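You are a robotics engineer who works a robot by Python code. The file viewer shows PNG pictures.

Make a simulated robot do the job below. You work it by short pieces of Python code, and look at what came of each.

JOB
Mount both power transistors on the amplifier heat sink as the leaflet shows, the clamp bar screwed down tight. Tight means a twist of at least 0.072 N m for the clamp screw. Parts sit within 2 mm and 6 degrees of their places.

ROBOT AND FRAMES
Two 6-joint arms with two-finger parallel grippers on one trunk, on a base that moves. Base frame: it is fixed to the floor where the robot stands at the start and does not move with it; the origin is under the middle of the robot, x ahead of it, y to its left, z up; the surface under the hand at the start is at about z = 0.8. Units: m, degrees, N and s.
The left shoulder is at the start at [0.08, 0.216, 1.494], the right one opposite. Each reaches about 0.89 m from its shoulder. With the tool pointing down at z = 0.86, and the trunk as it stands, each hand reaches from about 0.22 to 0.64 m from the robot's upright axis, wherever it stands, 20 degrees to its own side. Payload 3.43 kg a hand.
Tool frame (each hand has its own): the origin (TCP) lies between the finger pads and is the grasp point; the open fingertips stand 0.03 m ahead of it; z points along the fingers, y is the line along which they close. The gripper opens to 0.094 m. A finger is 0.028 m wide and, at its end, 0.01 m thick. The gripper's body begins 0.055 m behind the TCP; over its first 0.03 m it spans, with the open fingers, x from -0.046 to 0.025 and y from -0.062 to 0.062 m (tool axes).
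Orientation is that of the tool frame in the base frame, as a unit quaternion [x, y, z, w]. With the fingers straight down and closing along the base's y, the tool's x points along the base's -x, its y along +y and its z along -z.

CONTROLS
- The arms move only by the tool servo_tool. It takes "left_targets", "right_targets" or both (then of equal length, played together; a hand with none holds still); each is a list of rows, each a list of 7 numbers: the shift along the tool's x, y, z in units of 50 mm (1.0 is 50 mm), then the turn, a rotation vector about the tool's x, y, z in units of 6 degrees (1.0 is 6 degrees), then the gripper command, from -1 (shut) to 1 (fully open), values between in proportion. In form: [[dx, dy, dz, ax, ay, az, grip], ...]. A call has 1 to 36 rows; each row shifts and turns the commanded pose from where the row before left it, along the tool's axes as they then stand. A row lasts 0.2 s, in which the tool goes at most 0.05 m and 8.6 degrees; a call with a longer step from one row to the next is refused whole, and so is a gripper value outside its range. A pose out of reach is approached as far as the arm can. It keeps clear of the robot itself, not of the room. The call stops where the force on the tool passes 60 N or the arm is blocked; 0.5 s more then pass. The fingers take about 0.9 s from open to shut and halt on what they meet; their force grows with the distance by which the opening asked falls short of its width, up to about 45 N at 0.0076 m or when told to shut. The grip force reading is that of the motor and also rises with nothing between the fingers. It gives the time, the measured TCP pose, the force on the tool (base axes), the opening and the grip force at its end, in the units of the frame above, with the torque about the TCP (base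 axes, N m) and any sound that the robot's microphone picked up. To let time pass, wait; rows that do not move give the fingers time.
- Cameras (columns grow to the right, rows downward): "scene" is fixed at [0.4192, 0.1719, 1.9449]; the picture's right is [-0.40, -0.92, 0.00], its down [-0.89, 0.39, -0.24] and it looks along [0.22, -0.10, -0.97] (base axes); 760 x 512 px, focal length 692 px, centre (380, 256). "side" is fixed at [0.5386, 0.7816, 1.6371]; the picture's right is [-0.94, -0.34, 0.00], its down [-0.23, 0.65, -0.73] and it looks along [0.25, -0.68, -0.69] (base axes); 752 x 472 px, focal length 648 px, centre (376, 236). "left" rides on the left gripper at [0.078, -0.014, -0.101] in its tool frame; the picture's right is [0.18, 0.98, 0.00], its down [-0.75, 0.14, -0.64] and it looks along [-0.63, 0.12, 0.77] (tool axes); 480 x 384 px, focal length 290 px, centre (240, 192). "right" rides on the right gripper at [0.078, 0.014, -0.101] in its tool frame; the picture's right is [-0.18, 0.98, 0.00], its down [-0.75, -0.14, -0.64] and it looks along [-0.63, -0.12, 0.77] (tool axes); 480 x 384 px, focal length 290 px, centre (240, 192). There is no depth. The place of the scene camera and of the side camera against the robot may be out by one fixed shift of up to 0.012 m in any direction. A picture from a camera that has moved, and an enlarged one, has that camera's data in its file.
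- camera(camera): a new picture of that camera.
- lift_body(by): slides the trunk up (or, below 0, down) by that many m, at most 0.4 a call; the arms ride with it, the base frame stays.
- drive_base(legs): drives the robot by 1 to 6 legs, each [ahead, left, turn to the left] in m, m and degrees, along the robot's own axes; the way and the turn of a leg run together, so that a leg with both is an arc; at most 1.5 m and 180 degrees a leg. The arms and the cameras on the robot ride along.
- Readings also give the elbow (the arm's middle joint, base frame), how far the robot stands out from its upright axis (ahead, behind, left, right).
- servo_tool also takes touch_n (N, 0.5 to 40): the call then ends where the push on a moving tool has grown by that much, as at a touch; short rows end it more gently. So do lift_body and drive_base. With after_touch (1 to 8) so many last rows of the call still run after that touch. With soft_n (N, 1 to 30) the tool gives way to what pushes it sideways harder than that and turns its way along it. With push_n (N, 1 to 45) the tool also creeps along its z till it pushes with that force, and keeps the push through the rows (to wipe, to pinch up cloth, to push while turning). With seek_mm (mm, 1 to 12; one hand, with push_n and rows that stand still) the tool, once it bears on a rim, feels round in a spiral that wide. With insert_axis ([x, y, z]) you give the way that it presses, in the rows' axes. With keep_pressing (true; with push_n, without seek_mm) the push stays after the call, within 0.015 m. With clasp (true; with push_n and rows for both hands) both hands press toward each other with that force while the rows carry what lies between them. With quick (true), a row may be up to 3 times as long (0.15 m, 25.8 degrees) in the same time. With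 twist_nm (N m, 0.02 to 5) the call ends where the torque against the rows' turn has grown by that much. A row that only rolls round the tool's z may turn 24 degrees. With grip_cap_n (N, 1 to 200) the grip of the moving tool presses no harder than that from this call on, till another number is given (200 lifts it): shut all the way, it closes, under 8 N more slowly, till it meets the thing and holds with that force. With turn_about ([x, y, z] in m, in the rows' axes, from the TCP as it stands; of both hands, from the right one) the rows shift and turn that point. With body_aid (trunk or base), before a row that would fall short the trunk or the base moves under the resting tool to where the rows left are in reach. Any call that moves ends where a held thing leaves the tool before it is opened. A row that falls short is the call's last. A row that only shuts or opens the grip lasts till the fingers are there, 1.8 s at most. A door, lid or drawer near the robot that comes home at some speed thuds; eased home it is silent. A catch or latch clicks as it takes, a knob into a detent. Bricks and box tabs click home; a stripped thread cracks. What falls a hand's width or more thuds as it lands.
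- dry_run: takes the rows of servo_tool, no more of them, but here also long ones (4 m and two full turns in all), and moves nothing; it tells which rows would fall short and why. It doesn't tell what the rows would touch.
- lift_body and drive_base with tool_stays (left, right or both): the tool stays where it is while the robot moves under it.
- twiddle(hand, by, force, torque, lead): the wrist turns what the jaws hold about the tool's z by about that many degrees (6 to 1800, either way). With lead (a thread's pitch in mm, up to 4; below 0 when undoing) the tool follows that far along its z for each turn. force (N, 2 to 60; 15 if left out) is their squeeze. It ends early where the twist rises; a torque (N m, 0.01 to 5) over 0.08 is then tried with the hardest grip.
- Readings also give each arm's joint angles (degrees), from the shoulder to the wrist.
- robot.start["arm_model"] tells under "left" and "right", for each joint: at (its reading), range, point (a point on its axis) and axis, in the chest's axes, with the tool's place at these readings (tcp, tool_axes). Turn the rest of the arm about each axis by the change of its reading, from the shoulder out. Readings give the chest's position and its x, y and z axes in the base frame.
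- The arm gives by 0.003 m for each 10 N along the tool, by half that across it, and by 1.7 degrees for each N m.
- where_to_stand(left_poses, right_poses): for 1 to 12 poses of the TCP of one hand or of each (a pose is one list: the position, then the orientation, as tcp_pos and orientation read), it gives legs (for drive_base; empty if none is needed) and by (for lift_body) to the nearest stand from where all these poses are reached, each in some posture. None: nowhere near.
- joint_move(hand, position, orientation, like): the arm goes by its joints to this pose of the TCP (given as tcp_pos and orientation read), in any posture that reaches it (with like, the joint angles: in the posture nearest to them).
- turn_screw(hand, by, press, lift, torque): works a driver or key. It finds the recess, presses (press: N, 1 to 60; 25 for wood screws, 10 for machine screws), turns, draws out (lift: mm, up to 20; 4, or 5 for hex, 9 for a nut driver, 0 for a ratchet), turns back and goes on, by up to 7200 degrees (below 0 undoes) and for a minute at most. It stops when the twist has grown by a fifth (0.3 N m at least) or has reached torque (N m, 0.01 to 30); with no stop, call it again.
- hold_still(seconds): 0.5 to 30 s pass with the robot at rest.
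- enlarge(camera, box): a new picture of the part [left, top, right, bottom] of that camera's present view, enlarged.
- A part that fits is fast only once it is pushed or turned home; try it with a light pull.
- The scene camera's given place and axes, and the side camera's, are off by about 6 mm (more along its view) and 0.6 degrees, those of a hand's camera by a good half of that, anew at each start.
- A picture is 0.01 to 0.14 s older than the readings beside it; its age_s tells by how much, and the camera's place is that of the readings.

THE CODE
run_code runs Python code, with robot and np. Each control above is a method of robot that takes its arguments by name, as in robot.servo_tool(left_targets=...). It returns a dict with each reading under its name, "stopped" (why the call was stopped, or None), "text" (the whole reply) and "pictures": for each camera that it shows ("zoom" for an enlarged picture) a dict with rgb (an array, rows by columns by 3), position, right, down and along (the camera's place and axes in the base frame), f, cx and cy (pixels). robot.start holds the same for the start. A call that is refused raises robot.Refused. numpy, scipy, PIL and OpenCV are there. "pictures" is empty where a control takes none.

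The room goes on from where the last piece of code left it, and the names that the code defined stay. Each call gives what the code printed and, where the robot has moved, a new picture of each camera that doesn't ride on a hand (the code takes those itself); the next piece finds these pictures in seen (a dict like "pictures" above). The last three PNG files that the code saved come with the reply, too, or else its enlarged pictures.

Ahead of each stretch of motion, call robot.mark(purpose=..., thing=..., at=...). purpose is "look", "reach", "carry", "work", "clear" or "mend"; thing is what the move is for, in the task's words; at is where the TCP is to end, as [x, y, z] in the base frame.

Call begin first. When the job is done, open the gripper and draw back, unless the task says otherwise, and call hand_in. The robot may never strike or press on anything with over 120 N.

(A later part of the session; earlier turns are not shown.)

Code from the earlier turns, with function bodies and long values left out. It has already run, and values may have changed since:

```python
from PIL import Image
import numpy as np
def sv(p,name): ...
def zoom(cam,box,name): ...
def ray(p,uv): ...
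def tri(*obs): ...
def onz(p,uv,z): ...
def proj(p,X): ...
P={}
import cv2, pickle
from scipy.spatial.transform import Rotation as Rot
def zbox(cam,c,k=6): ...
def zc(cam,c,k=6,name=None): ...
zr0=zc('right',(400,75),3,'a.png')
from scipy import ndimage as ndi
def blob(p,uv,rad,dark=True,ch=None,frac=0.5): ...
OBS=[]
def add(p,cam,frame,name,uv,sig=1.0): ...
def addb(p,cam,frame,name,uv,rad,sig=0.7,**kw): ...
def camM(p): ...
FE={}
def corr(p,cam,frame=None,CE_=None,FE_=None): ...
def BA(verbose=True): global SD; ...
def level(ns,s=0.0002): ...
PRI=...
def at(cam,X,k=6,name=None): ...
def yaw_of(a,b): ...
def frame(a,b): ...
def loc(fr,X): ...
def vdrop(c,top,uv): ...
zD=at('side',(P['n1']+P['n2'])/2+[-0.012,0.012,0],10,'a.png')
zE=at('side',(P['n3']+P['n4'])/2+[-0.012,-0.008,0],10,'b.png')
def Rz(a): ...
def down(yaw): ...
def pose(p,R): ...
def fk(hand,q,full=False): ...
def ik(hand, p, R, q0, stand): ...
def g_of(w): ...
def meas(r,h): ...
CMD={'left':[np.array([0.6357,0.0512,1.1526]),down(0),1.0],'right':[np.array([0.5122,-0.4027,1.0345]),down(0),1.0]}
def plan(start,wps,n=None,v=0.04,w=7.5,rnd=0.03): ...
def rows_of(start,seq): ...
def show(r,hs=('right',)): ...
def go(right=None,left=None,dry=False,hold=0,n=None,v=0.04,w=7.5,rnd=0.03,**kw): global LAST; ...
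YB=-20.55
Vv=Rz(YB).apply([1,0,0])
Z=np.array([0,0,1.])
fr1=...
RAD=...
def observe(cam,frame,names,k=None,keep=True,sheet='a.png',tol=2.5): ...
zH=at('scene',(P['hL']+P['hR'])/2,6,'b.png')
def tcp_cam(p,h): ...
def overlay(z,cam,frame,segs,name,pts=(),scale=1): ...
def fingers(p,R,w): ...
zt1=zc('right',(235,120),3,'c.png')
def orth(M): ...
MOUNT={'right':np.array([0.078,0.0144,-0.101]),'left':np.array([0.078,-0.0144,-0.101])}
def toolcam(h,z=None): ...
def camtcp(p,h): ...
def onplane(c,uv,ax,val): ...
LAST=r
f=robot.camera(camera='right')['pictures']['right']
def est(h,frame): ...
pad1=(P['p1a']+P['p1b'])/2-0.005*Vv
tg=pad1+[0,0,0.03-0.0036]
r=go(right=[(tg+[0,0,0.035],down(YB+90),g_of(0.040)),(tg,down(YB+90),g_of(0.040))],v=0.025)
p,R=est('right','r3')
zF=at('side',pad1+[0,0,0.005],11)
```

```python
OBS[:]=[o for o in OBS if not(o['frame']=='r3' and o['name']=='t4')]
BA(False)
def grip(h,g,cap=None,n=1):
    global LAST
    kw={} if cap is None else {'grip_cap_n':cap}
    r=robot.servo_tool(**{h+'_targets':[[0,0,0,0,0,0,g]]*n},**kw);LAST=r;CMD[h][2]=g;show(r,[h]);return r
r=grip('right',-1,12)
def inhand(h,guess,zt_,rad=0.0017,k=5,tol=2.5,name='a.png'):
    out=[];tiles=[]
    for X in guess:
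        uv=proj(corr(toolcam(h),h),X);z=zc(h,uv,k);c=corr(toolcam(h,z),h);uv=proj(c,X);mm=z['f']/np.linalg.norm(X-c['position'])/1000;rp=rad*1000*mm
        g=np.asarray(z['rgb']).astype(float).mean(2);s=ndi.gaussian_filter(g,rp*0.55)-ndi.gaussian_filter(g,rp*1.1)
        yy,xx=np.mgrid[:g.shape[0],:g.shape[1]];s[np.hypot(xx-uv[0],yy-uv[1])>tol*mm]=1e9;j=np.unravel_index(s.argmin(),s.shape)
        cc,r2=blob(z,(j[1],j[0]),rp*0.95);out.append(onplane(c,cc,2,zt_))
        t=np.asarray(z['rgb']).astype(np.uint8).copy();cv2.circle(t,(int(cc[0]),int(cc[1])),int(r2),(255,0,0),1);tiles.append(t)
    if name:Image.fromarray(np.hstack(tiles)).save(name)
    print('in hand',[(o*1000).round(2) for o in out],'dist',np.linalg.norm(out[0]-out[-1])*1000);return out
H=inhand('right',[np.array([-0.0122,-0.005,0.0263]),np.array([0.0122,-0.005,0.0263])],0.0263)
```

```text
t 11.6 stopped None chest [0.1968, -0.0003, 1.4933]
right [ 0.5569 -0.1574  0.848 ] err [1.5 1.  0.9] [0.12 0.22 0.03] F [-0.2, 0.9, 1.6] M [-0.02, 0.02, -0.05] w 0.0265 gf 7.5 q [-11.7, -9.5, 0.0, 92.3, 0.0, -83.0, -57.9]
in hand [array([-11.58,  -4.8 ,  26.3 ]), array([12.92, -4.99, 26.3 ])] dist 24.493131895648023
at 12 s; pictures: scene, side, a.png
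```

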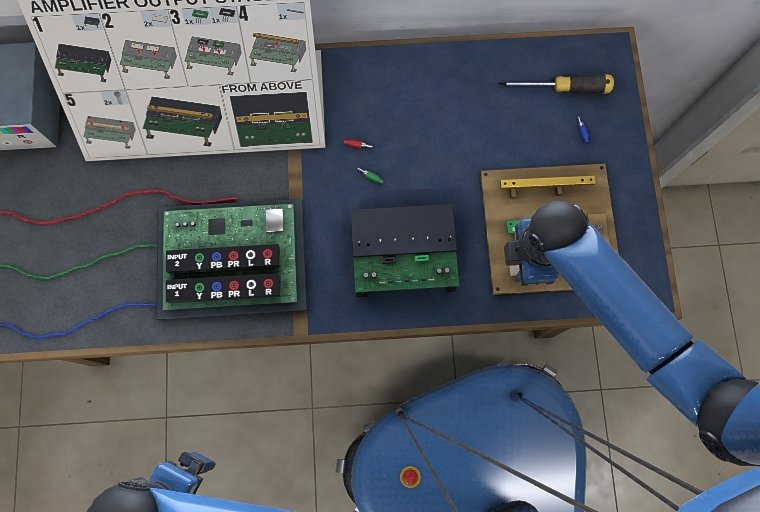

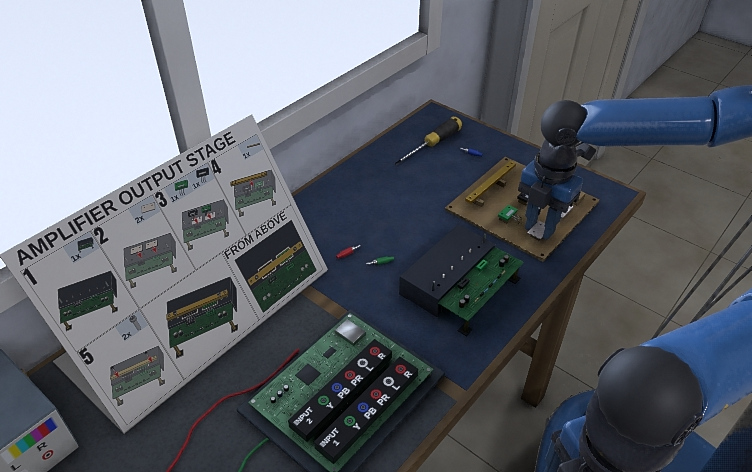

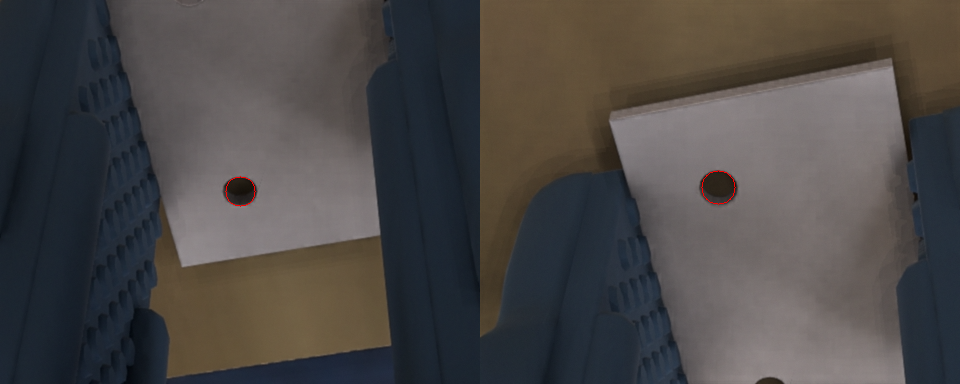

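```python
cH=corr(zH,'scene')
for k,a,b,zz in [('dL',(109,253),(181.5,289.5),zD),('n1',(237,239.5),(277.5,213),zD),('n2',(326.5,234.5),(363,131),zD),('n3',(435.5,227.5),(464,37),zD),('n4',(525,222),(335,211),zE),('dR',(659.5,220.5),(480.5,62),zE)]:
    OBS[:]=[o for o in OBS if o['name']!=k];add(zH,'scene',0,k,np.array(a)+0.5,1.0);add(zz,'side',0,k,np.array(b)+0.5,1.5)
BA(False)
fr=frame('hL','hR');print(fr[0],yaw_of('hL','hR'),yaw_of('dL','dR'),yaw_of('n1','n4'),{k:loc(fr,P[k]) for k in ['dL','hL','n1','n2','n3','n4','hR','dR']})
def HS(v,u,z=0):
    fr=frame('hL','hR');return fr[0]+fr[1]@np.array([v,u,z])
YH=yaw_of('hL','hR')
Rp=down(YH+90)
hc=(H[0]+H[1])/2
tg=HS(0.0048,0.027,0.0075+0.005+0.0018)-Rp.apply(hc)
p0=CMD['right'][0]
robot.mark(purpose="carry",thing="first insulating pad",at=[float(x) for x in tg-[0,0,0.011]])
r=go(right=[(np.r_[p0[:2],0.925],CMD['right'][1],-1),(np.r_[tg[:2],0.925],Rp,-1),(tg,Rp,-1)],v=0.035,rnd=0.03,hold=1)
zF=at('side',HS(0,0.027,0.008),11,'b.png')
zr=zc('right',(235,125),2,'c.png')
H=inhand('right',H,0.0263)
```

```text
[0.6683 0.0081 0.846 ] -20.41559251166663 -20.429216145116357 -20.349491080656804 {'dL': array([ 0.1, 73.9, 20.4]), 'hL': array([ 0., 59., -0.]), 'n1': array([ 5.3, 39.1,  6.8]), 'n2': array([ 5.3, 14.7,  6.9]), 'n3': array([  5.3, -15. ,   6.8]), 'n4': array([  5.4, -39.4,   6.8]), 'hR': array([ -0., -59.,   0.]), 'dR': array([  0.1, -74.2,  20.4])}
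t 14.4 stopped None chest [0.1969, -0.0006, 1.4932]
right [0.6806 0.0326 0.8859] err [ 2.7 -1.5 -0.7] [ 0.12  0.22 -0.11] F [0.2, -0.4, -0.5] M [-0.02, 0.02, -0.01] w 0.0266 gf 12.3 q [-31.8, 20.9, 0.0, 61.9, 0.1, -82.9, -37.8]
in hand [array([-11.52,  -4.84,  26.3 ]), array([13.05, -4.96, 26.3 ])] dist 24.570689508572535
at 14 s; pictures: scene, side, b.png, c.png, a.png
```

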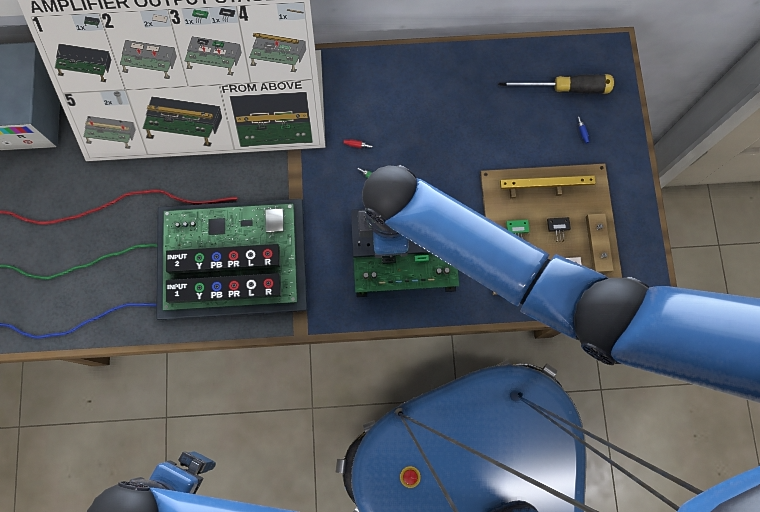

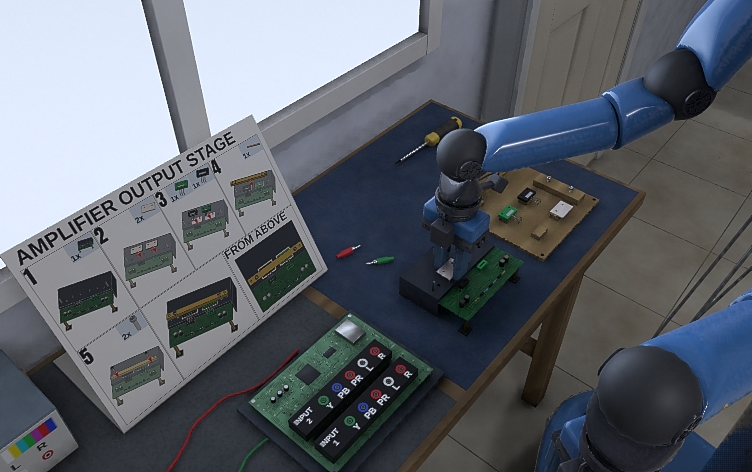

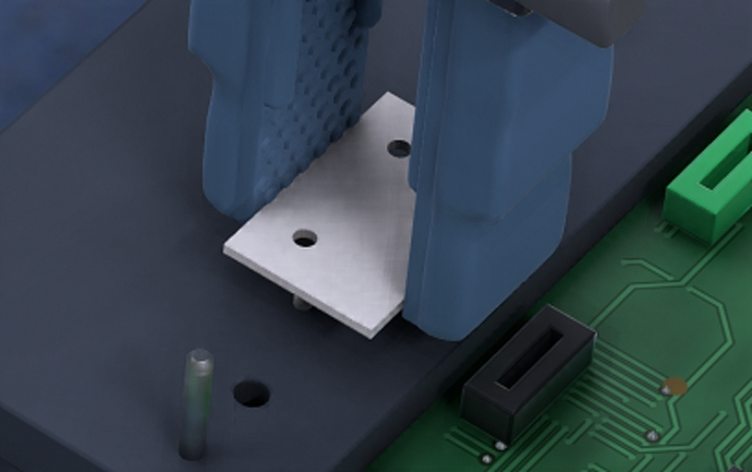

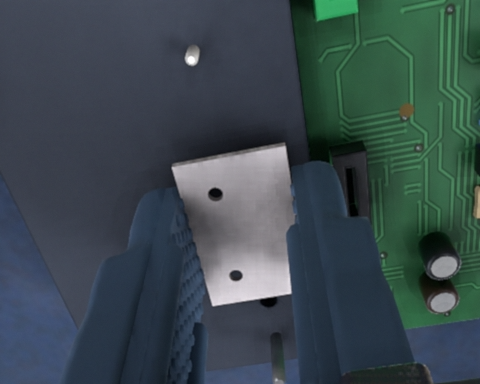

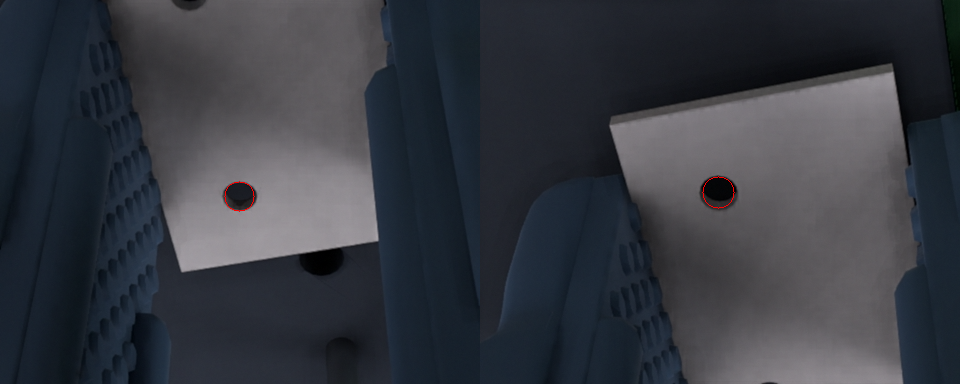

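```python
RAD['dot']=0.0018
add(zH,'scene',0,'dot',blob(zH,(352,422),6,dark=False,ch=0)[0],0.7);add(zD,'side',0,'dot',blob(zD,(611,317),10,dark=False,ch=0)[0],1.0)
for k,a,b,zz in [('c1',(150.5,452.5),None,None),('c2',(198.5,449),(511,437),zD),('c3',(591.5,425),(657,328),zE),('c4',(639,421),(697,286),zE)]:
    if b is None:continue
    add(zH,'scene',0,k,blob(zH,a,12,dark=False)[0],0.7);add(zz,'side',0,k,blob(zz,b,19,dark=False)[0],1.0)
BA(False)
for k in ['dot','c2','c3','c4']:print(k,loc(frame('hL','hR'),P[k]))
zr1_=zc('right',(225,150),4,'a.png');zr2_=zc('right',(195,50),4,'b.png');zr3_=zc('right',(320,130),3,'c.png')
f=robot.camera(camera='right')['pictures']['right']
for k in ['n3','n4','hR','dR','dot','c2']:print(k,proj(corr(zr2_,'right'),P[k]),proj(corr(zr3_,'right'),P[k]))
```

```text
dot [-44.1  10.9  -7.4]
c2 [-51.4  53.    4.5]
c3 [-51.3 -53.    4.6]
c4 [-51.4 -66.    4.7]
n3 [304.6621 235.8052] [-86.5034 -15.1461]
n4 [242.4264 -24.372 ] [-133.1802 -210.279 ]
hR [ 246.9615 -300.1915] [-129.7789 -417.1436]
dR [ 152.735  -609.8887] [-200.4488 -649.4165]
dot [732.8608 335.4336] [234.6456  59.5752]
c2 [806.7406 644.7802] [290.0555 291.5852]
at 14 s; pictures: a.png, b.png, c.png
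```

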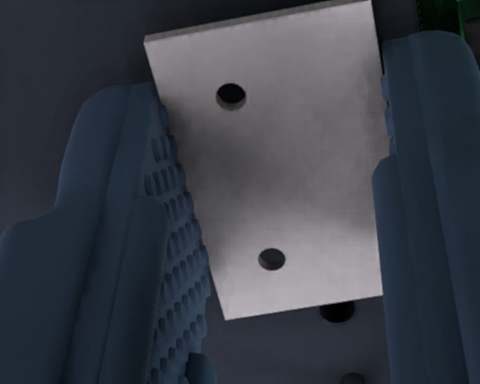

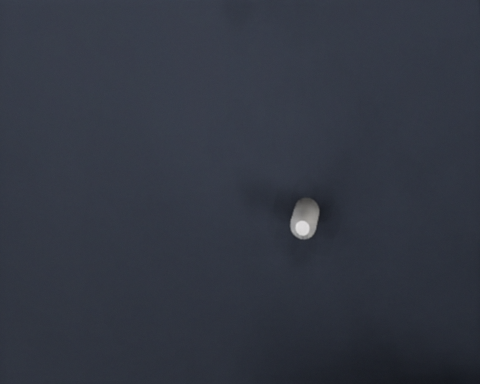

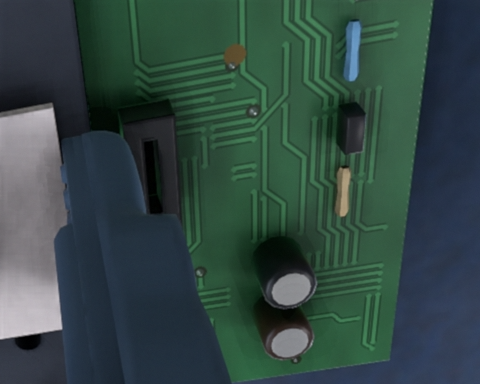

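```python
add(zr2_,'right','r4','n3',blob(zr2_,(302,228),7,dark=False,frac=0.75)[0],0.7);print(OBS[-1]['uv'])
add(zr3_,'right','r4','dot',blob(zr3_,(235,55),10,dark=False,ch=0)[0],0.7);print(OBS[-1]['uv'])
add(zr3_,'right','r4','c2',blob(zr3_,(292,290),17,dark=False)[0],0.7);print(OBS[-1]['uv'])
add(zr3_,'right','r4','c1',blob(zr3_,(288,342),16,dark=False)[0],0.7);add(zH,'scene',0,'c1',blob(zH,(150.5,452.5),12,dark=False)[0],0.7)
add(zr1_,'right','r4','hL',(337.5,308.5),1.5)
BA();p,R=est('right','r4')
ch,cs_=corr(zr1_,'right','r4'),corr(zF,'side');fr=frame('hL','hR')
for n,a,b in [('holeL',(272.3,259.3),(305.3,238.3)),('holeR',(231.3,97),(399.5,149)),('farL',(225.8,320.3),(223.8,246.5)),('farR',(144.8,42.5),(388.3,92))]:
    x,e=tri((ch,a),(cs_,b));print(n,loc(fr,x),e,(R.inv().apply(x-p)*1000).round(2))
print({k:loc(fr,P[k]) for k in ['dL','hL','n1','n2','n3','n4','hR','dR']})
```

```text
[302.4693 228.0108]
[235.2748  55.3655]
[291.9758 289.4224]
rms 0.279133083168512
scene [1.3 0.8 0.1] [-0.12  0.43  0.16] sd [4.2 4.  2.7]
side [ 1.  -5.   1.6] [ 0.08 -0.07 -0.03] sd [2.4 2.5 3. ]
left [ 4.2 -0.   0.8] [ 0.01  0.78 -0.05] sd [0.2 0.8 1.1]
right [ 1.   2.4 -0.2] [0.12 0.1  0.07] sd [0.3 0.8 1.1]
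l0 [ 0.01  0.01 -0.51] [0.04 0.01 0.01]
r0 [-0.63 -0.02  0.02] [-0.01  0.05  0.04]
r1 [0.22 0.8  0.64] [ 0.03 -0.07  0.01]
r2 [ 0.2  -0.31 -0.24] [-0.03  0.   -0.08]
r3 [ 0.04 -0.85  0.19] [0.   0.02 0.03]
r4 [ 0.11  0.39 -0.1 ] [ 0.01 -0.    0.  ]
r4 cam [0.6789 0.0324 0.8862] fit [0.679  0.0328 0.8861] read [0.6806, 0.0326, 0.8859] cmd [0.6779 0.0341 0.8866] rot err [-0.02  0.19 -0.16]
holeL [ 6.1 38.9 13.5] [np.float64(0.04), np.float64(0.04)] [-11.65  -4.76  26.41]
holeR [ 6.2 14.4 13.4] [np.float64(0.02), np.float64(0.02)] [12.76 -4.95 26.47]
farL [14.6 48.  13.2] [np.float64(0.12), np.float64(0.12)] [-20.77 -13.22  26.58]
farR [14.6  5.6 13.5] [np.float64(0.05), np.float64(0.05)] [ 21.54 -13.38  26.42]
{'dL': array([ 0. , 73.8, 20.5]), 'hL': array([-0., 59., -0.]), 'n1': array([ 5.2, 39.1,  6.9]), 'n2': array([ 5.2, 14.6,  7. ]), 'n3': array([  5.3, -15. ,   6.9]), 'n4': array([  5.3, -39.4,   6.9]), 'hR': array([  0., -59.,   0.]), 'dR': array([  0. , -74.1,  20.5])}
at 14 s; pictures: none, as the robot has not moved
```

```python
def rel(h,steps,g=None,**kw):
    """steps: list of base-frame shifts (m), or (shift, grip)"""
    global LAST
    R=CMD[h][1];rows=[]
    for s in steps:
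        gg=CMD[h][2] if g is None else g
        if isinstance(s,tuple):s,gg=s
        rows.append([float(x) for x in np.r_[R.inv().apply(s)/0.05,0,0,0,gg]])
    r=robot.servo_tool(**{h+'_targets':rows},**kw);LAST=r
    CMD[h][0]=CMD[h][0]+sum(np.array(s[0] if isinstance(s,tuple) else s,float) for s in steps);CMD[h][2]=rows[-1][6]
    show(r,[h])
    if r['stopped']:CMD[h][0]=(meas(r,h)[0]+camtcp(robot.camera(camera=h)['pictures'][h],h)[0])/2
    return r
CMD['right'][0]=p.copy()
d=fr[1]@np.array([-0.00097,0.0002,0]);mm=0.001*Z
r=rel('right',[d-1.5*mm,-1.5*mm,-1.5*mm,-1.5*mm,-1.5*mm,-1*mm,-1*mm,-0.7*mm,-0.5*mm],touch_n=3)
print(r['text'][:300])
zF=at('side',HS(0,0.027,0.004),11,'b.png')
zr=zc('right',(235,125),2,'c.png')
```

```text
t 16.8 stopped stopped in row 9 (right hand): the force on the tool changed by as much as was asked; the commanded pose now lies on the row's line, as far along as the tool got chest [0.1969, -0.0004, 1.4932]
right [0.6794 0.0333 0.8782] err [ 1.3 -0.1  2.8] [ 0.19  0.13 -0.11] F [0.4, 0.5, 0.0] M [-0.04, 0.02, 0.01] w 0.0266 gf 12.2 q [-31.9, 21.3, 0.0, 59.7, 0.1, -81.1, -37.7]
time: 16.8
left_tcp_pos: [0.4376, 0.4401, 0.9987]
left_orientation: [-0.34, 0.941, 0.0, -0.002]
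left_wrist_force: [0.1, 0.2, 0.1]
left_moment: [-0.03, -0.01, -0.02]
left_gripper_width: 0.094
left_grip_force: 0.0
left_joint angles: [54.5, -11.4, 0.0, 121.4, -0.1, -110.1, -14.7]
left_elbow: [0.2591, 0
at 17 s; pictures: scene, side, b.png, c.png
```

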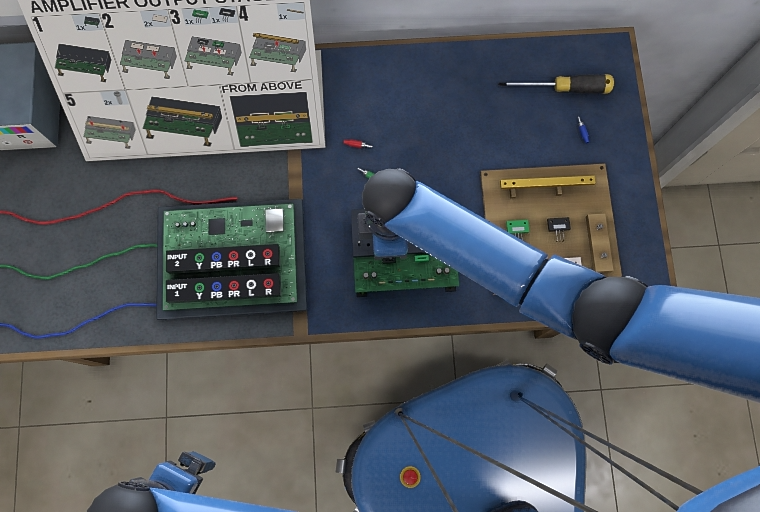

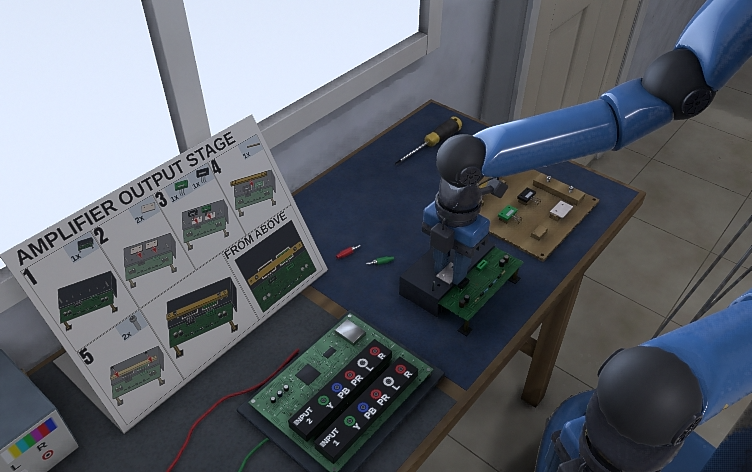

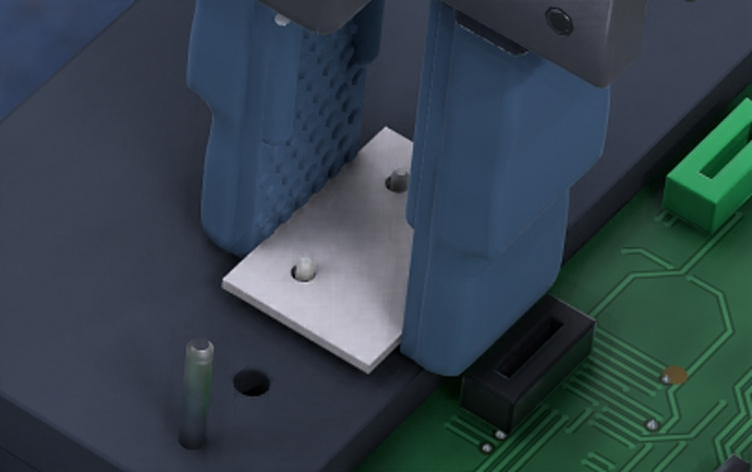

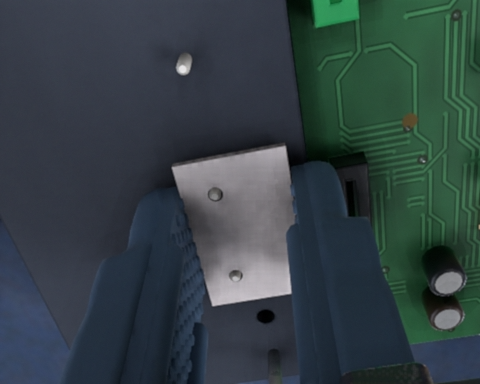

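```python
def find(cam,frame,n,rad,dark=False,ch=None,frac=0.5,k=4,tol=2.0,sig=0.7,tiles=None,base=None):
    base=base or robot.camera(camera=cam)['pictures'][cam];uv=proj(corr(base,cam,frame),P[n]);Hh,Ww=base['rgb'].shape[:2]
    if not(8<uv[0]<Ww-8 and 8<uv[1]<Hh-8):return None
    z=zc(cam,uv,k);cz=corr(z,cam,frame);uv=proj(cz,P[n]);mm=z['f']/((P[n]-cz['position'])@cz['along'])/1000;rp=rad*1000*mm
    im=np.asarray(z['rgb']).astype(float);g=im.mean(2) if ch is None else im[...,ch];g=g if dark else -g
    s=ndi.gaussian_filter(g,rp*0.55)-ndi.gaussian_filter(g,rp*1.1);yy,xx=np.mgrid[:g.shape[0],:g.shape[1]];s[np.hypot(xx-uv[0],yy-uv[1])>tol*mm]=1e9;j=np.unravel_index(s.argmin(),s.shape)
    try:c,r2=blob(z,(j[1],j[0]),rp,dark=dark,ch=ch,frac=frac)
    except Exception:return None
    ok=0.75<r2/rp<1.2 and np.linalg.norm(c-uv)<(tol+0.3)*mm
    if ok:add(z,cam,frame,n,c,sig)
    if tiles is not None and np.isfinite(r2):
        t=cv2.resize(cv2.getRectSubPix(im.astype(np.uint8),(int(rp*6),)*2,(float(c[0]-.5),float(c[1]-.5))),(110,110));cv2.circle(t,(55,55),int(18.3*r2/rp),(255,0,0) if ok else (0,0,255),1);cv2.putText(t,n,(2,12),0,0.45,(255,255,0));tiles.append(t)
    return ok
SPEC={'dot':dict(rad=0.0017,ch=0),**{k:dict(rad=0.003) for k in['c1','c2','c3','c4']},**{k:dict(rad=0.00075,frac=0.75) for k in['n1','n2','n3','n4']},'hL':dict(rad=0.0024,dark=True),'hR':dict(rad=0.0024,dark=True)}
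for k in RAD:
    if k not in SPEC:SPEC[k]=dict(rad=RAD[k],dark=True)
def locate(h,frame,names,sheet='a.png',tol=2.5):
    tiles=[];base=robot.camera(camera=h)['pictures'][h]
    print({n:find(h,frame,n,tiles=tiles,base=base,tol=tol,**SPEC[n]) for n in names})
    if tiles and sheet:Image.fromarray(np.hstack(tiles)).save(sheet)
    BA(False);return est(h,frame)
p,R=locate('right','r5',['n3','dot','c1','c2','hL'])
print('tcp above sink',p[2]-HS(0,0)[2])
CMD['right'][0]=p.copy()
pad2=(P['p2a']+P['p2b'])/2-0.005*Vv;tg=pad2+[0,0,0.03-0.0033]
robot.mark(purpose="clear",thing="first insulating pad",at=[float(p[0]),float(p[1]),0.92])
r=grip('right',g_of(0.034))
robot.mark(purpose="reach",thing="second insulating pad",at=[float(x) for x in tg])
Rg=down(yaw_of('p2a','p2b')+90)
r=go(right=[(np.r_[p[:2],0.925],CMD['right'][1],g_of(0.034)),(np.r_[tg[:2],0.925],Rg,g_of(0.040)),(tg,Rg,g_of(0.040))],v=0.035,hold=1)
zF=at('side',HS(0,0.027,0.004),11,'b.png')
zr=zc('right',(235,140),2,'c.png')
```

```text
{'n3': np.True_, 'dot': np.True_, 'c1': np.True_, 'c2': np.True_, 'hL': np.True_}
r5 cam [0.6783 0.0344 0.8758] fit [0.6784 0.0342 0.8768] read [0.6794, 0.0333, 0.8782] cmd [0.6789 0.0339 0.877 ] rot err [ 0.01  0.19 -0.19]
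tcp above sink 0.031138816816081993
t 17.5 stopped None chest [0.197, -0.0003, 1.4932]
right [0.6796 0.0333 0.8782] err [ 1.2 -0.9  1.4] [ 0.19  0.13 -0.11] F [0.8, -0.6, 1.0] M [0.02, -0.01, 0.03] w 0.0342 gf 0.1 q [-31.9, 21.3, 0.0, 59.7, 0.2, -81.1, -37.7]
t 21.3 stopped None chest [0.1971, -0.0003, 1.4932]
right [ 0.526  -0.2315  0.8482] err [ 0.2 -0.4  0.7] [-0.09 -0.07 -0.14] F [0.0, -0.1, 0.4] M [-0.03, 0.0, 0.0] w 0.0422 gf 0.1 q [3.4, -15.4, 0.0, 97.5, 0.0, -82.1, -73.0]
at 21 s; pictures: scene, side, a.png, b.png, c.png
```

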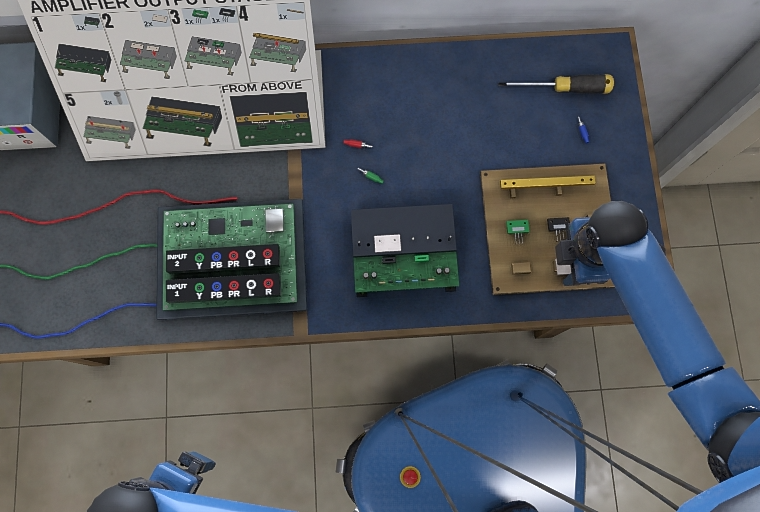

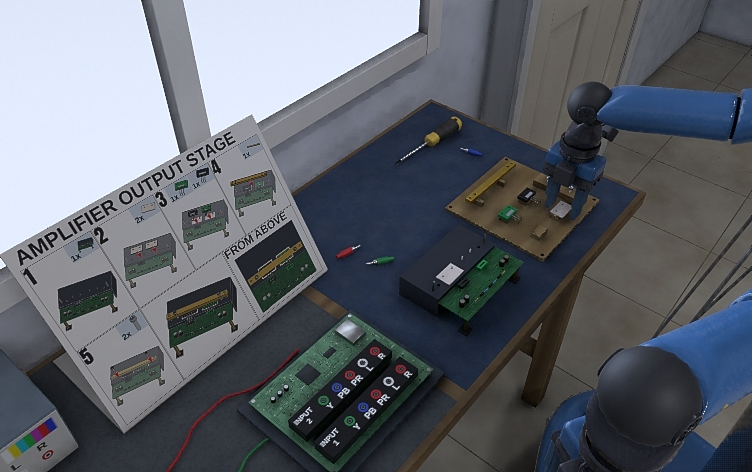

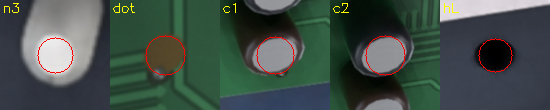

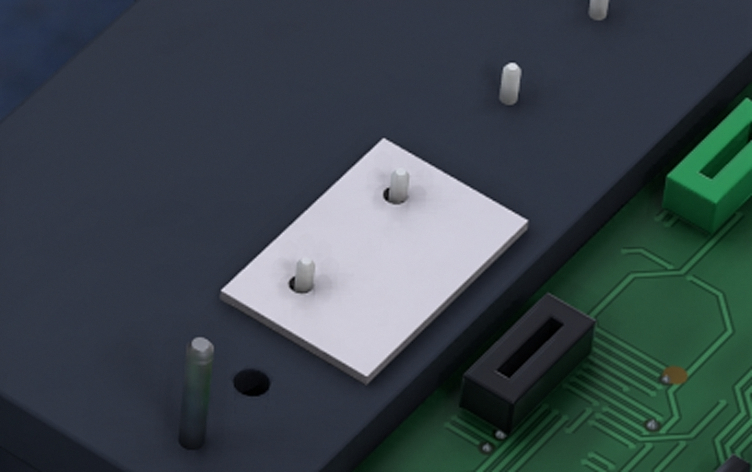

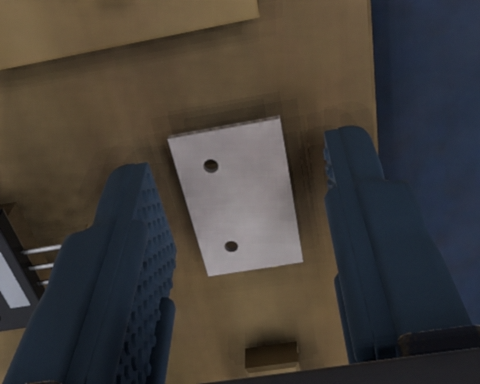

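```python
p,R=locate('right','r6',['p2a','p2b'],sheet=None)
hz=R.inv().apply((P['p2a']+P['p2b'])/2-p);print('pad holes in tool',hz)
assert abs(hz[0])<0.003 and abs(hz[1]+0.005)<0.002 and 0.024<hz[2]<0.0285
r=grip('right',-1,12)
H=inhand('right',[hz+[-0.0122,0,0],hz+[0.0122,0,0]],hz[2],name=None)
assert 0.024<r['right_gripper_width']<0.028
hc=(H[0]+H[1])/2
Rp=down(YH+90)
# the same command-to-true offset as at the first pad
tg=HS(0.0053-0.0005,-0.0272+0.0002,0.0135)-Rp.apply(hc)
p0=CMD['right'][0]
robot.mark(purpose="carry",thing="second insulating pad",at=[float(x) for x in tg-[0,0,0.009]])
r=go(right=[(np.r_[p0[:2],0.928],CMD['right'][1],-1),(np.r_[tg[:2],0.928],Rp,-1),(tg,Rp,-1)],v=0.035,rnd=0.03,hold=1)
p,R=locate('right','r7',['hR','c3','c4','dot','c2','c1'])
zF=at('side',HS(0,-0.027,0.008),11,'b.png')
zr1_=zc('right',(225,145),3,'c.png')
H=inhand('right',H,hz[2],name=None)
fr=frame('hL','hR');print([loc(fr,p+R.apply(x)) for x in H])
```

```text
{'p2a': np.True_, 'p2b': np.True_}
r6 cam [ 0.5253 -0.2321  0.8472] fit [ 0.5249 -0.231   0.8475] read [0.526, -0.2315, 0.8482] cmd [ 0.5258 -0.2311  0.8475] rot err [-0.07 -0.05 -0.18]
pad holes in tool [-0.0003 -0.0063  0.0272]
t 22.9 stopped None chest [0.1969, -0.0003, 1.4932]
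right [ 0.526  -0.2303  0.8497] err [0.2 0.8 2.2] [ 0.    0.   -0.14] F [0.9, 0.1, 0.7] M [0.0, -0.02, 0.03] w 0.0264 gf 9.6 q [3.4, -15.4, 0.0, 97.6, 0.0, -82.2, -73.0]
in hand [array([-12.85,  -4.95,  27.23]), array([11.78, -4.89, 27.23])] dist 24.62508772040886
t 25.9 stopped None chest [0.1969, -0.0005, 1.4932]
right [ 0.6604 -0.0182  0.8863] err [ 1.5 -0.6  0.3] [-0.16  0.03 -0.11] F [0.8, 0.5, -0.8] M [-0.01, 0.0, 0.01] w 0.0264 gf 9.9 q [-27.5, 12.8, 0.0, 73.7, 0.0, -86.5, -42.1]
{'hR': np.True_, 'c3': np.False_, 'c4': np.False_, 'dot': np.True_, 'c2': np.False_, 'c1': np.False_}
r7 cam [ 0.6589 -0.0178  0.8848] fit [ 0.6585 -0.0176  0.8848] read [0.6604, -0.0182, 0.8863] cmd [ 0.6589 -0.0176  0.886 ] rot err [-0.12  0.13 -0.  ]
in hand [array([-12.89,  -4.96,  27.23]), array([11.74, -4.93, 27.23])] dist 24.631703063532264
[array([  4.4, -14.9,  12.3]), array([  4.3, -39.5,  12.4])]
at 26 s; pictures: scene, side, a.png, b.png, c.png
```

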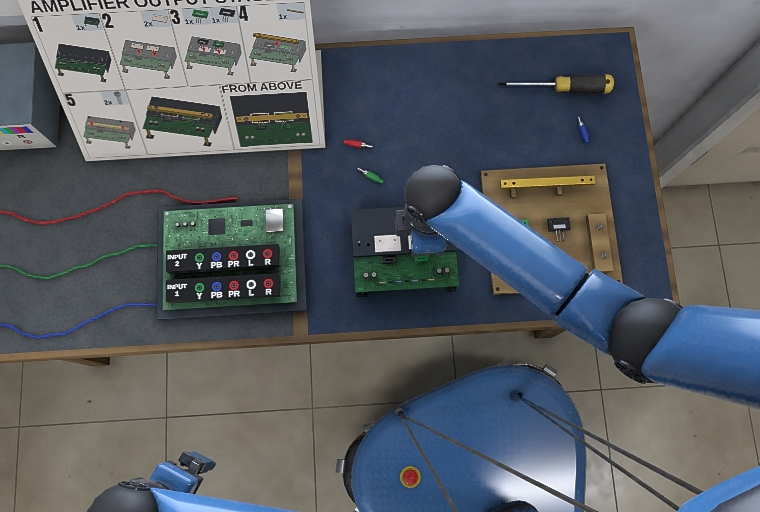

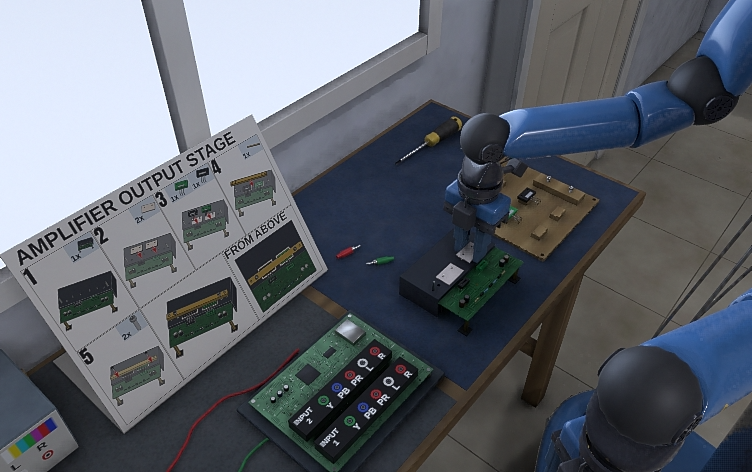

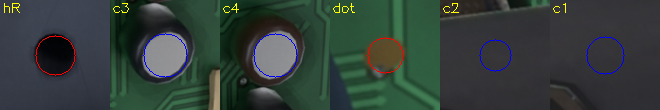

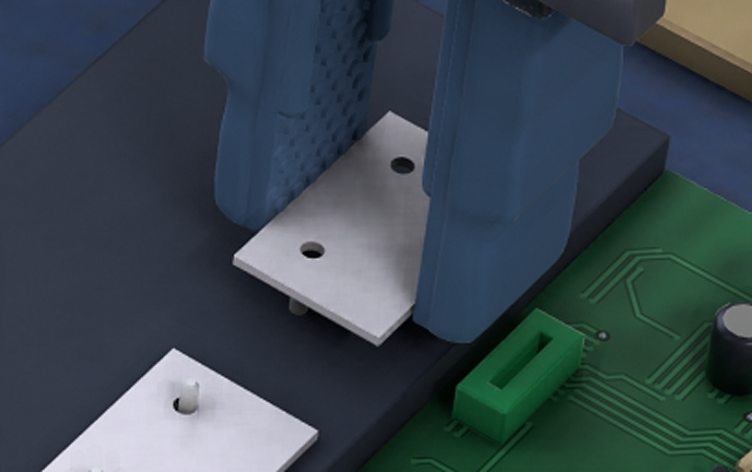

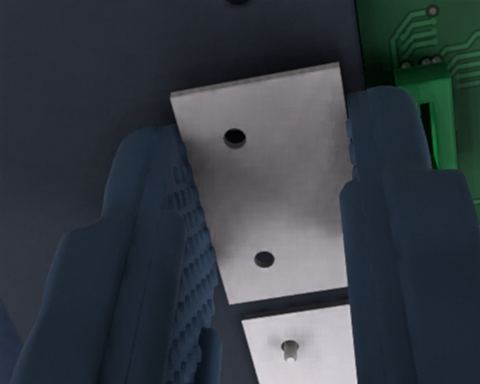

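```python
for k in['c1','c2','c3','c4']:SPEC[k]['rad']=0.0034
p,R=locate('right','r7',['c3','c4','n2'])
ch,cs_=corr(zr1_,'right','r7'),corr(zF,'side');fr=frame('hL','hR')
for n,a,b in [('holeL',(264.5,259.5),(313,250.3)),('holeR',(235,138.5),(402.8,165.3)),('farL',(229.5,303.5),(234,257.5)),('farR',(170.5,97.5),(390,111))]:
    x,e=tri((ch,a),(cs_,b));print(n,loc(fr,x),e,(R.inv().apply(x-p)*1000).round(2))
print({k:loc(fr,P[k]) for k in ['dL','hL','n1','n2','n3','n4','hR','dR']},p[2]-HS(0,0)[2])
```

```text
{'c3': np.True_, 'c4': np.True_, 'n2': np.True_}
r7 cam [ 0.6589 -0.0178  0.8848] fit [ 0.6585 -0.0174  0.8846] read [0.6604, -0.0182, 0.8863] cmd [ 0.6589 -0.0176  0.886 ] rot err [-0.12  0.1   0.06]
holeL [  4.1 -15.4  13. ] [np.float64(0.05), np.float64(0.05)] [-12.3   -4.88  26.32]
holeR [  4.1 -39.8  13.2] [np.float64(0.04), np.float64(0.04)] [12.09 -4.84 26.17]
farL [12.6 -6.5 12.6] [np.float64(0.09), np.float64(0.09)] [-21.18 -13.4   26.64]
farR [ 12.6 -48.5  13.3] [np.float64(0.06), np.float64(0.06)] [ 20.87 -13.25  26.1 ]
{'dL': array([ 0. , 73.9, 20.4]), 'hL': array([-0. , 59. , -0.1]), 'n1': array([ 5.4, 38.9,  6.3]), 'n2': array([ 6.5, 13.9,  6. ]), 'n3': array([  5.3, -15. ,   6.4]), 'n4': array([  5.6, -39.7,   6.3]), 'hR': array([ -0. , -59. ,   0.1]), 'dR': array([  0.2, -74.4,  20.4])} 0.039347515168819625
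at 26 s; pictures: a.png
```

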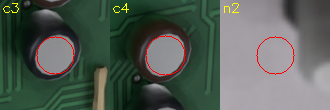

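```python
OBS[:]=[o for o in OBS if not(o['frame']=='r7' and o['name']=='n2')]
add(zr1_,'right','r7','n2',(290.9,359.5),1.0)
BA();p,R=est('right','r7')
ch,cs_=corr(zr1_,'right','r7'),corr(zF,'side');fr=frame('hL','hR');hs=[]
for n,a,b in [('holeL',(264.5,259.5),(313,250.3)),('holeR',(235,138.5),(402.8,165.3)),('farL',(229.5,303.5),(234,257.5)),('farR',(170.5,97.5),(390,111))]:
    x,e=tri((ch,a),(cs_,b));hs.append(x);print(n,loc(fr,x),e,(R.inv().apply(x-p)*1000).round(2))
print({k:loc(fr,P[k]) for k in ['dL','hL','n1','n2','n3','n4','hR','dR']},p[2]-HS(0,0)[2])
```

```text
rms 0.29370532798371174
scene [ 1.6  1.9 -1. ] [-0.06  0.38  0.11] sd [4.  3.8 2.5]
side [ 1.  -3.4 -0. ] [ 0.11 -0.12 -0.07] sd [2.2 2.3 2.8]
left [4.1 0.1 1.3] [ 0.02  0.84 -0.06] sd [0.2 0.8 1.1]
right [0.9 2.5 0.2] [0.14 0.12 0.06] sd [0.3 0.8 1.1]
r2 [ 0.35 -0.56 -0.38] [-0.05  0.   -0.08]
r3 [ 0.16 -1.15 -0.14] [-0.01  0.02  0.03]
r4 [ 0.29  0.58 -0.82] [-0.01 -0.01 -0.01]
r5 [ 0.2  -0.39  0.91] [ 0.01 -0.01  0.02]
r6 [-0.37  1.02  0.25] [0.04 0.01 0.02]
r7 [-0.39  0.11  0.19] [ 0.01  0.01 -0.03]
r7 cam [ 0.6589 -0.0178  0.8848] fit [ 0.6585 -0.0177  0.885 ] read [0.6604, -0.0182, 0.8863] cmd [ 0.6589 -0.0176  0.886 ] rot err [-0.12  0.13 -0.02]
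holeL [  4.2 -15.4  13.1] [np.float64(0.12), np.float64(0.12)] [-12.52  -4.78  26.75]
holeR [  4.1 -39.8  13.3] [np.float64(0.1), np.float64(0.1)] [11.91 -4.78 26.65]
farL [12.7 -6.5 12.8] [np.float64(0.11), np.float64(0.11)] [-21.4  -13.3   27.05]
farR [ 12.6 -48.7  13.3] [np.float64(0.09), np.float64(0.09)] [ 20.71 -13.22  26.6 ]
{'dL': array([-0.1, 74. , 20.6]), 'hL': array([ 0. , 59.1, -0. ]), 'n1': array([ 5.1, 39.1,  7. ]), 'n2': array([ 5. , 14.6,  7. ]), 'n3': array([  5.1, -15. ,   7. ]), 'n4': array([  5.2, -39.5,   7. ]), 'hR': array([ -0. , -59.1,   0. ]), 'dR': array([ -0.1, -74.3,  20.6])} 0.03990538299474433
at 26 s; pictures: none, as the robot has not moved
```

```python
CMD['right'][0]=p.copy()
d=fr[1]@np.array([0.0010,0.00035,0])
r=rel('right',[d-1.2*mm,-1.5*mm,-1.7*mm,-1.5*mm,-1.2*mm,-0.9*mm,-0.5*mm],touch_n=3)
zF=at('side',HS(0,-0.027,0.004),11,'b.png')
zr=zc('right',(235,125),2,'c.png')
cH=corr(zH,'scene');cD=corr(zD,'side');cE=corr(zE,'side')
for n,a,b,c in [('k slot fl',(262,358),(450.5,314),cD),('k slot nr',(317,364.5),(511,270),cD),('k top nl',(250,380),(465,343),cD),('g slot fl',(461.5,346),(423,385),cE),('g slot nr',(515,352),(482,343),cE),('g top nl',(449,368),(438,412),cE)]:
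    x,e=tri((cH,a),(c,b));print(n,loc(fr,x),e)
```

```text
t 27.6 stopped None chest [0.197, -0.0003, 1.4932]
right [ 0.6613 -0.0183  0.8793] err [ 1.7 -0.5  2.8] [ 0.    0.   -0.11] F [0.2, 0.2, 1.1] M [0.02, 0.02, 0.01] w 0.0264 gf 9.2 q [-27.4, 13.1, 0.0, 71.9, 0.0, -85.0, -42.2]
k slot fl [-26.9  34.4   1.1] [np.float64(0.24), np.float64(0.24)]
k slot nr [-29.3  19.7   1.1] [np.float64(0.14), np.float64(0.14)]
k top nl [-32.6  38.1   1.1] [np.float64(0.03), np.float64(0.03)]
g slot fl [-26.7 -19.9   0.7] [np.float64(0.17), np.float64(0.17)]
g slot nr [-29.3 -34.2   1.3] [np.float64(0.01), np.float64(0.01)]
g top nl [-32.5 -16.    1. ] [np.float64(0.02), np.float64(0.02)]
at 28 s; pictures: scene, side, b.png, c.png
```

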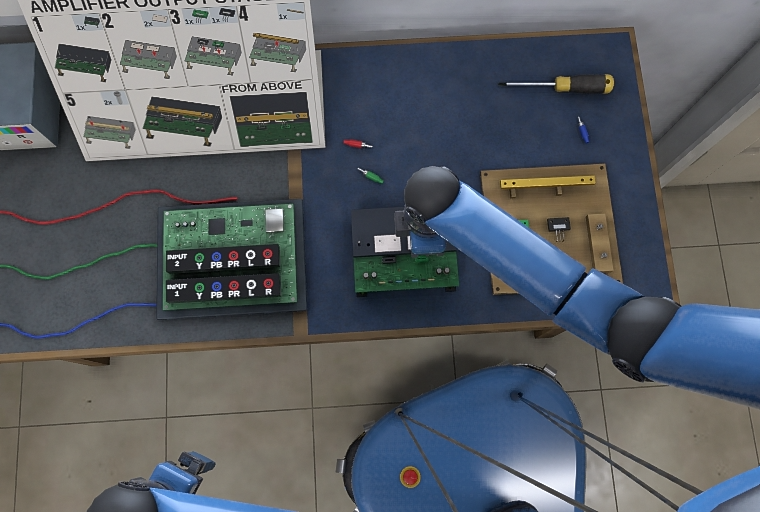

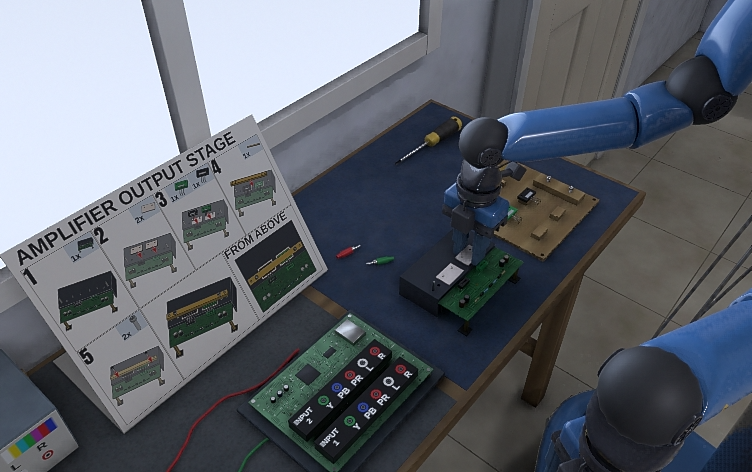

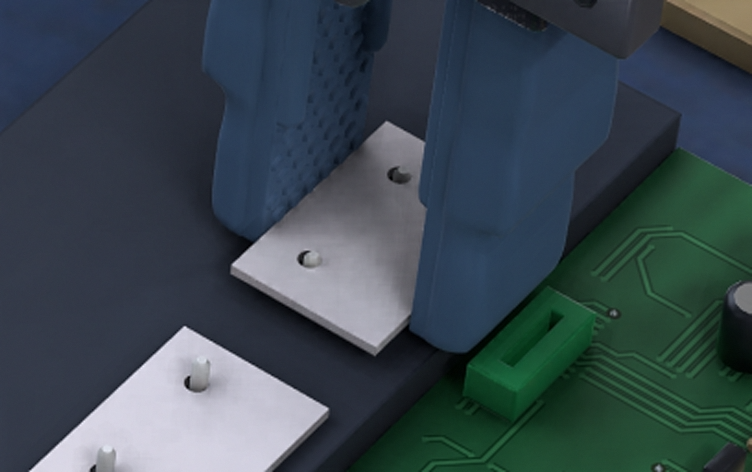

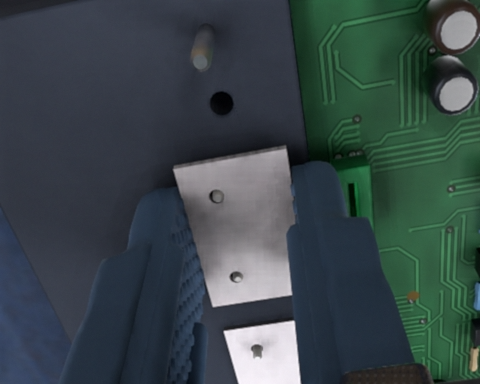

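```python
p,R=locate('right','r8',['hR','c3','c4','dot'],sheet=None)
print('tcp above sink',p[2]-HS(0,0)[2])
CMD['right'][0]=p.copy()
kc=(P['ka']+P['kb'])/2-0.005*Vv;tg=kc+[0,0,0.0250]
robot.mark(purpose="clear",thing="second insulating pad",at=[float(p[0]),float(p[1]),0.92])
r=grip('right',g_of(0.034))
robot.mark(purpose="reach",thing="black transistor",at=[float(x) for x in tg])
Rg=down(yaw_of('ka','kb'))
def go2(h,wps,gsw,**kw):
    """one flowing path; the opening changes in one step at the share gsw of it"""
    global LAST
    hold=kw.pop('hold',0);pk={k:kw.pop(k) for k in ['n','v','w','rnd'] if k in kw}
    seq=plan(CMD[h],wps,**pk);g0=CMD[h][2];g1=wps[-1][2]
    seq=[(a,b,g0 if i<gsw*len(seq) else g1) for i,(a,b,c) in enumerate(seq)];seq+=[seq[-1]]*hold
    r=robot.servo_tool(**{h+'_targets':rows_of(CMD[h],seq)},**kw);LAST=r;CMD[h]=list(seq[-1]);show(r,[h])
    if r['stopped']:CMD[h][0]=meas(r,h)[0]
    return r
r=go2('right',[(np.r_[p[:2],0.925],CMD['right'][1],0),(np.r_[tg[:2],0.92],Rg,0),(tg,Rg,g_of(0.049))],0.3,v=0.035,w=8.2,hold=1)
p,R=locate('right','r9',['ka','kb'],sheet=None)
hz=R.inv().apply((P['ka']+P['kb'])/2-p);print('holes in tool',hz)
zF=at('side',HS(0,0,0.004),7,'a.png')
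zF=at('side',kc,11,'b.png')
zr=zc('right',(235,120),2,'c.png')
```

```text
{'hR': np.True_, 'c3': np.True_, 'c4': np.True_, 'dot': np.True_}
r8 cam [ 0.6591 -0.0184  0.8783] fit [ 0.6596 -0.0179  0.8779] read [0.6613, -0.0183, 0.8793] cmd [ 0.6596 -0.0178  0.8765] rot err [-0.09 -0.02 -0.09]
tcp above sink 0.03271177928986446
t 28.3 stopped None chest [0.197, -0.0003, 1.4932]
right [ 0.6615 -0.0182  0.879 ] err [ 1.9 -0.3  1.1] [ 0.    0.   -0.11] F [0.5, -0.5, 0.7] M [0.0, 0.02, -0.02] w 0.0345 gf 0.1 q [-27.4, 13.2, 0.0, 71.8, 0.0, -84.9, -42.2]
t 32.2 stopped None chest [0.1968, -0.0004, 1.4932]
right [ 0.599  -0.2489  0.8508] err [ 2.1 -0.4  1.1] [-0.05  0.36 -0.15] F [0.2, 0.0, -0.4] M [0.01, -0.02, 0.02] w 0.0493 gf 0.1 q [5.6, -3.7, 0.0, 87.2, -0.1, -83.8, 14.8]
{'ka': np.True_, 'kb': np.True_}
r9 cam [ 0.5984 -0.2477  0.8493] fit [ 0.598  -0.2486  0.8495] read [0.599, -0.2489, 0.8508] cmd [ 0.5969 -0.2485  0.8497] rot err [ 0.03  0.42 -0.2 ]
holes in tool [-0.0044  0.0009  0.0256]
at 32 s; pictures: scene, side, a.png, b.png, c.png
```

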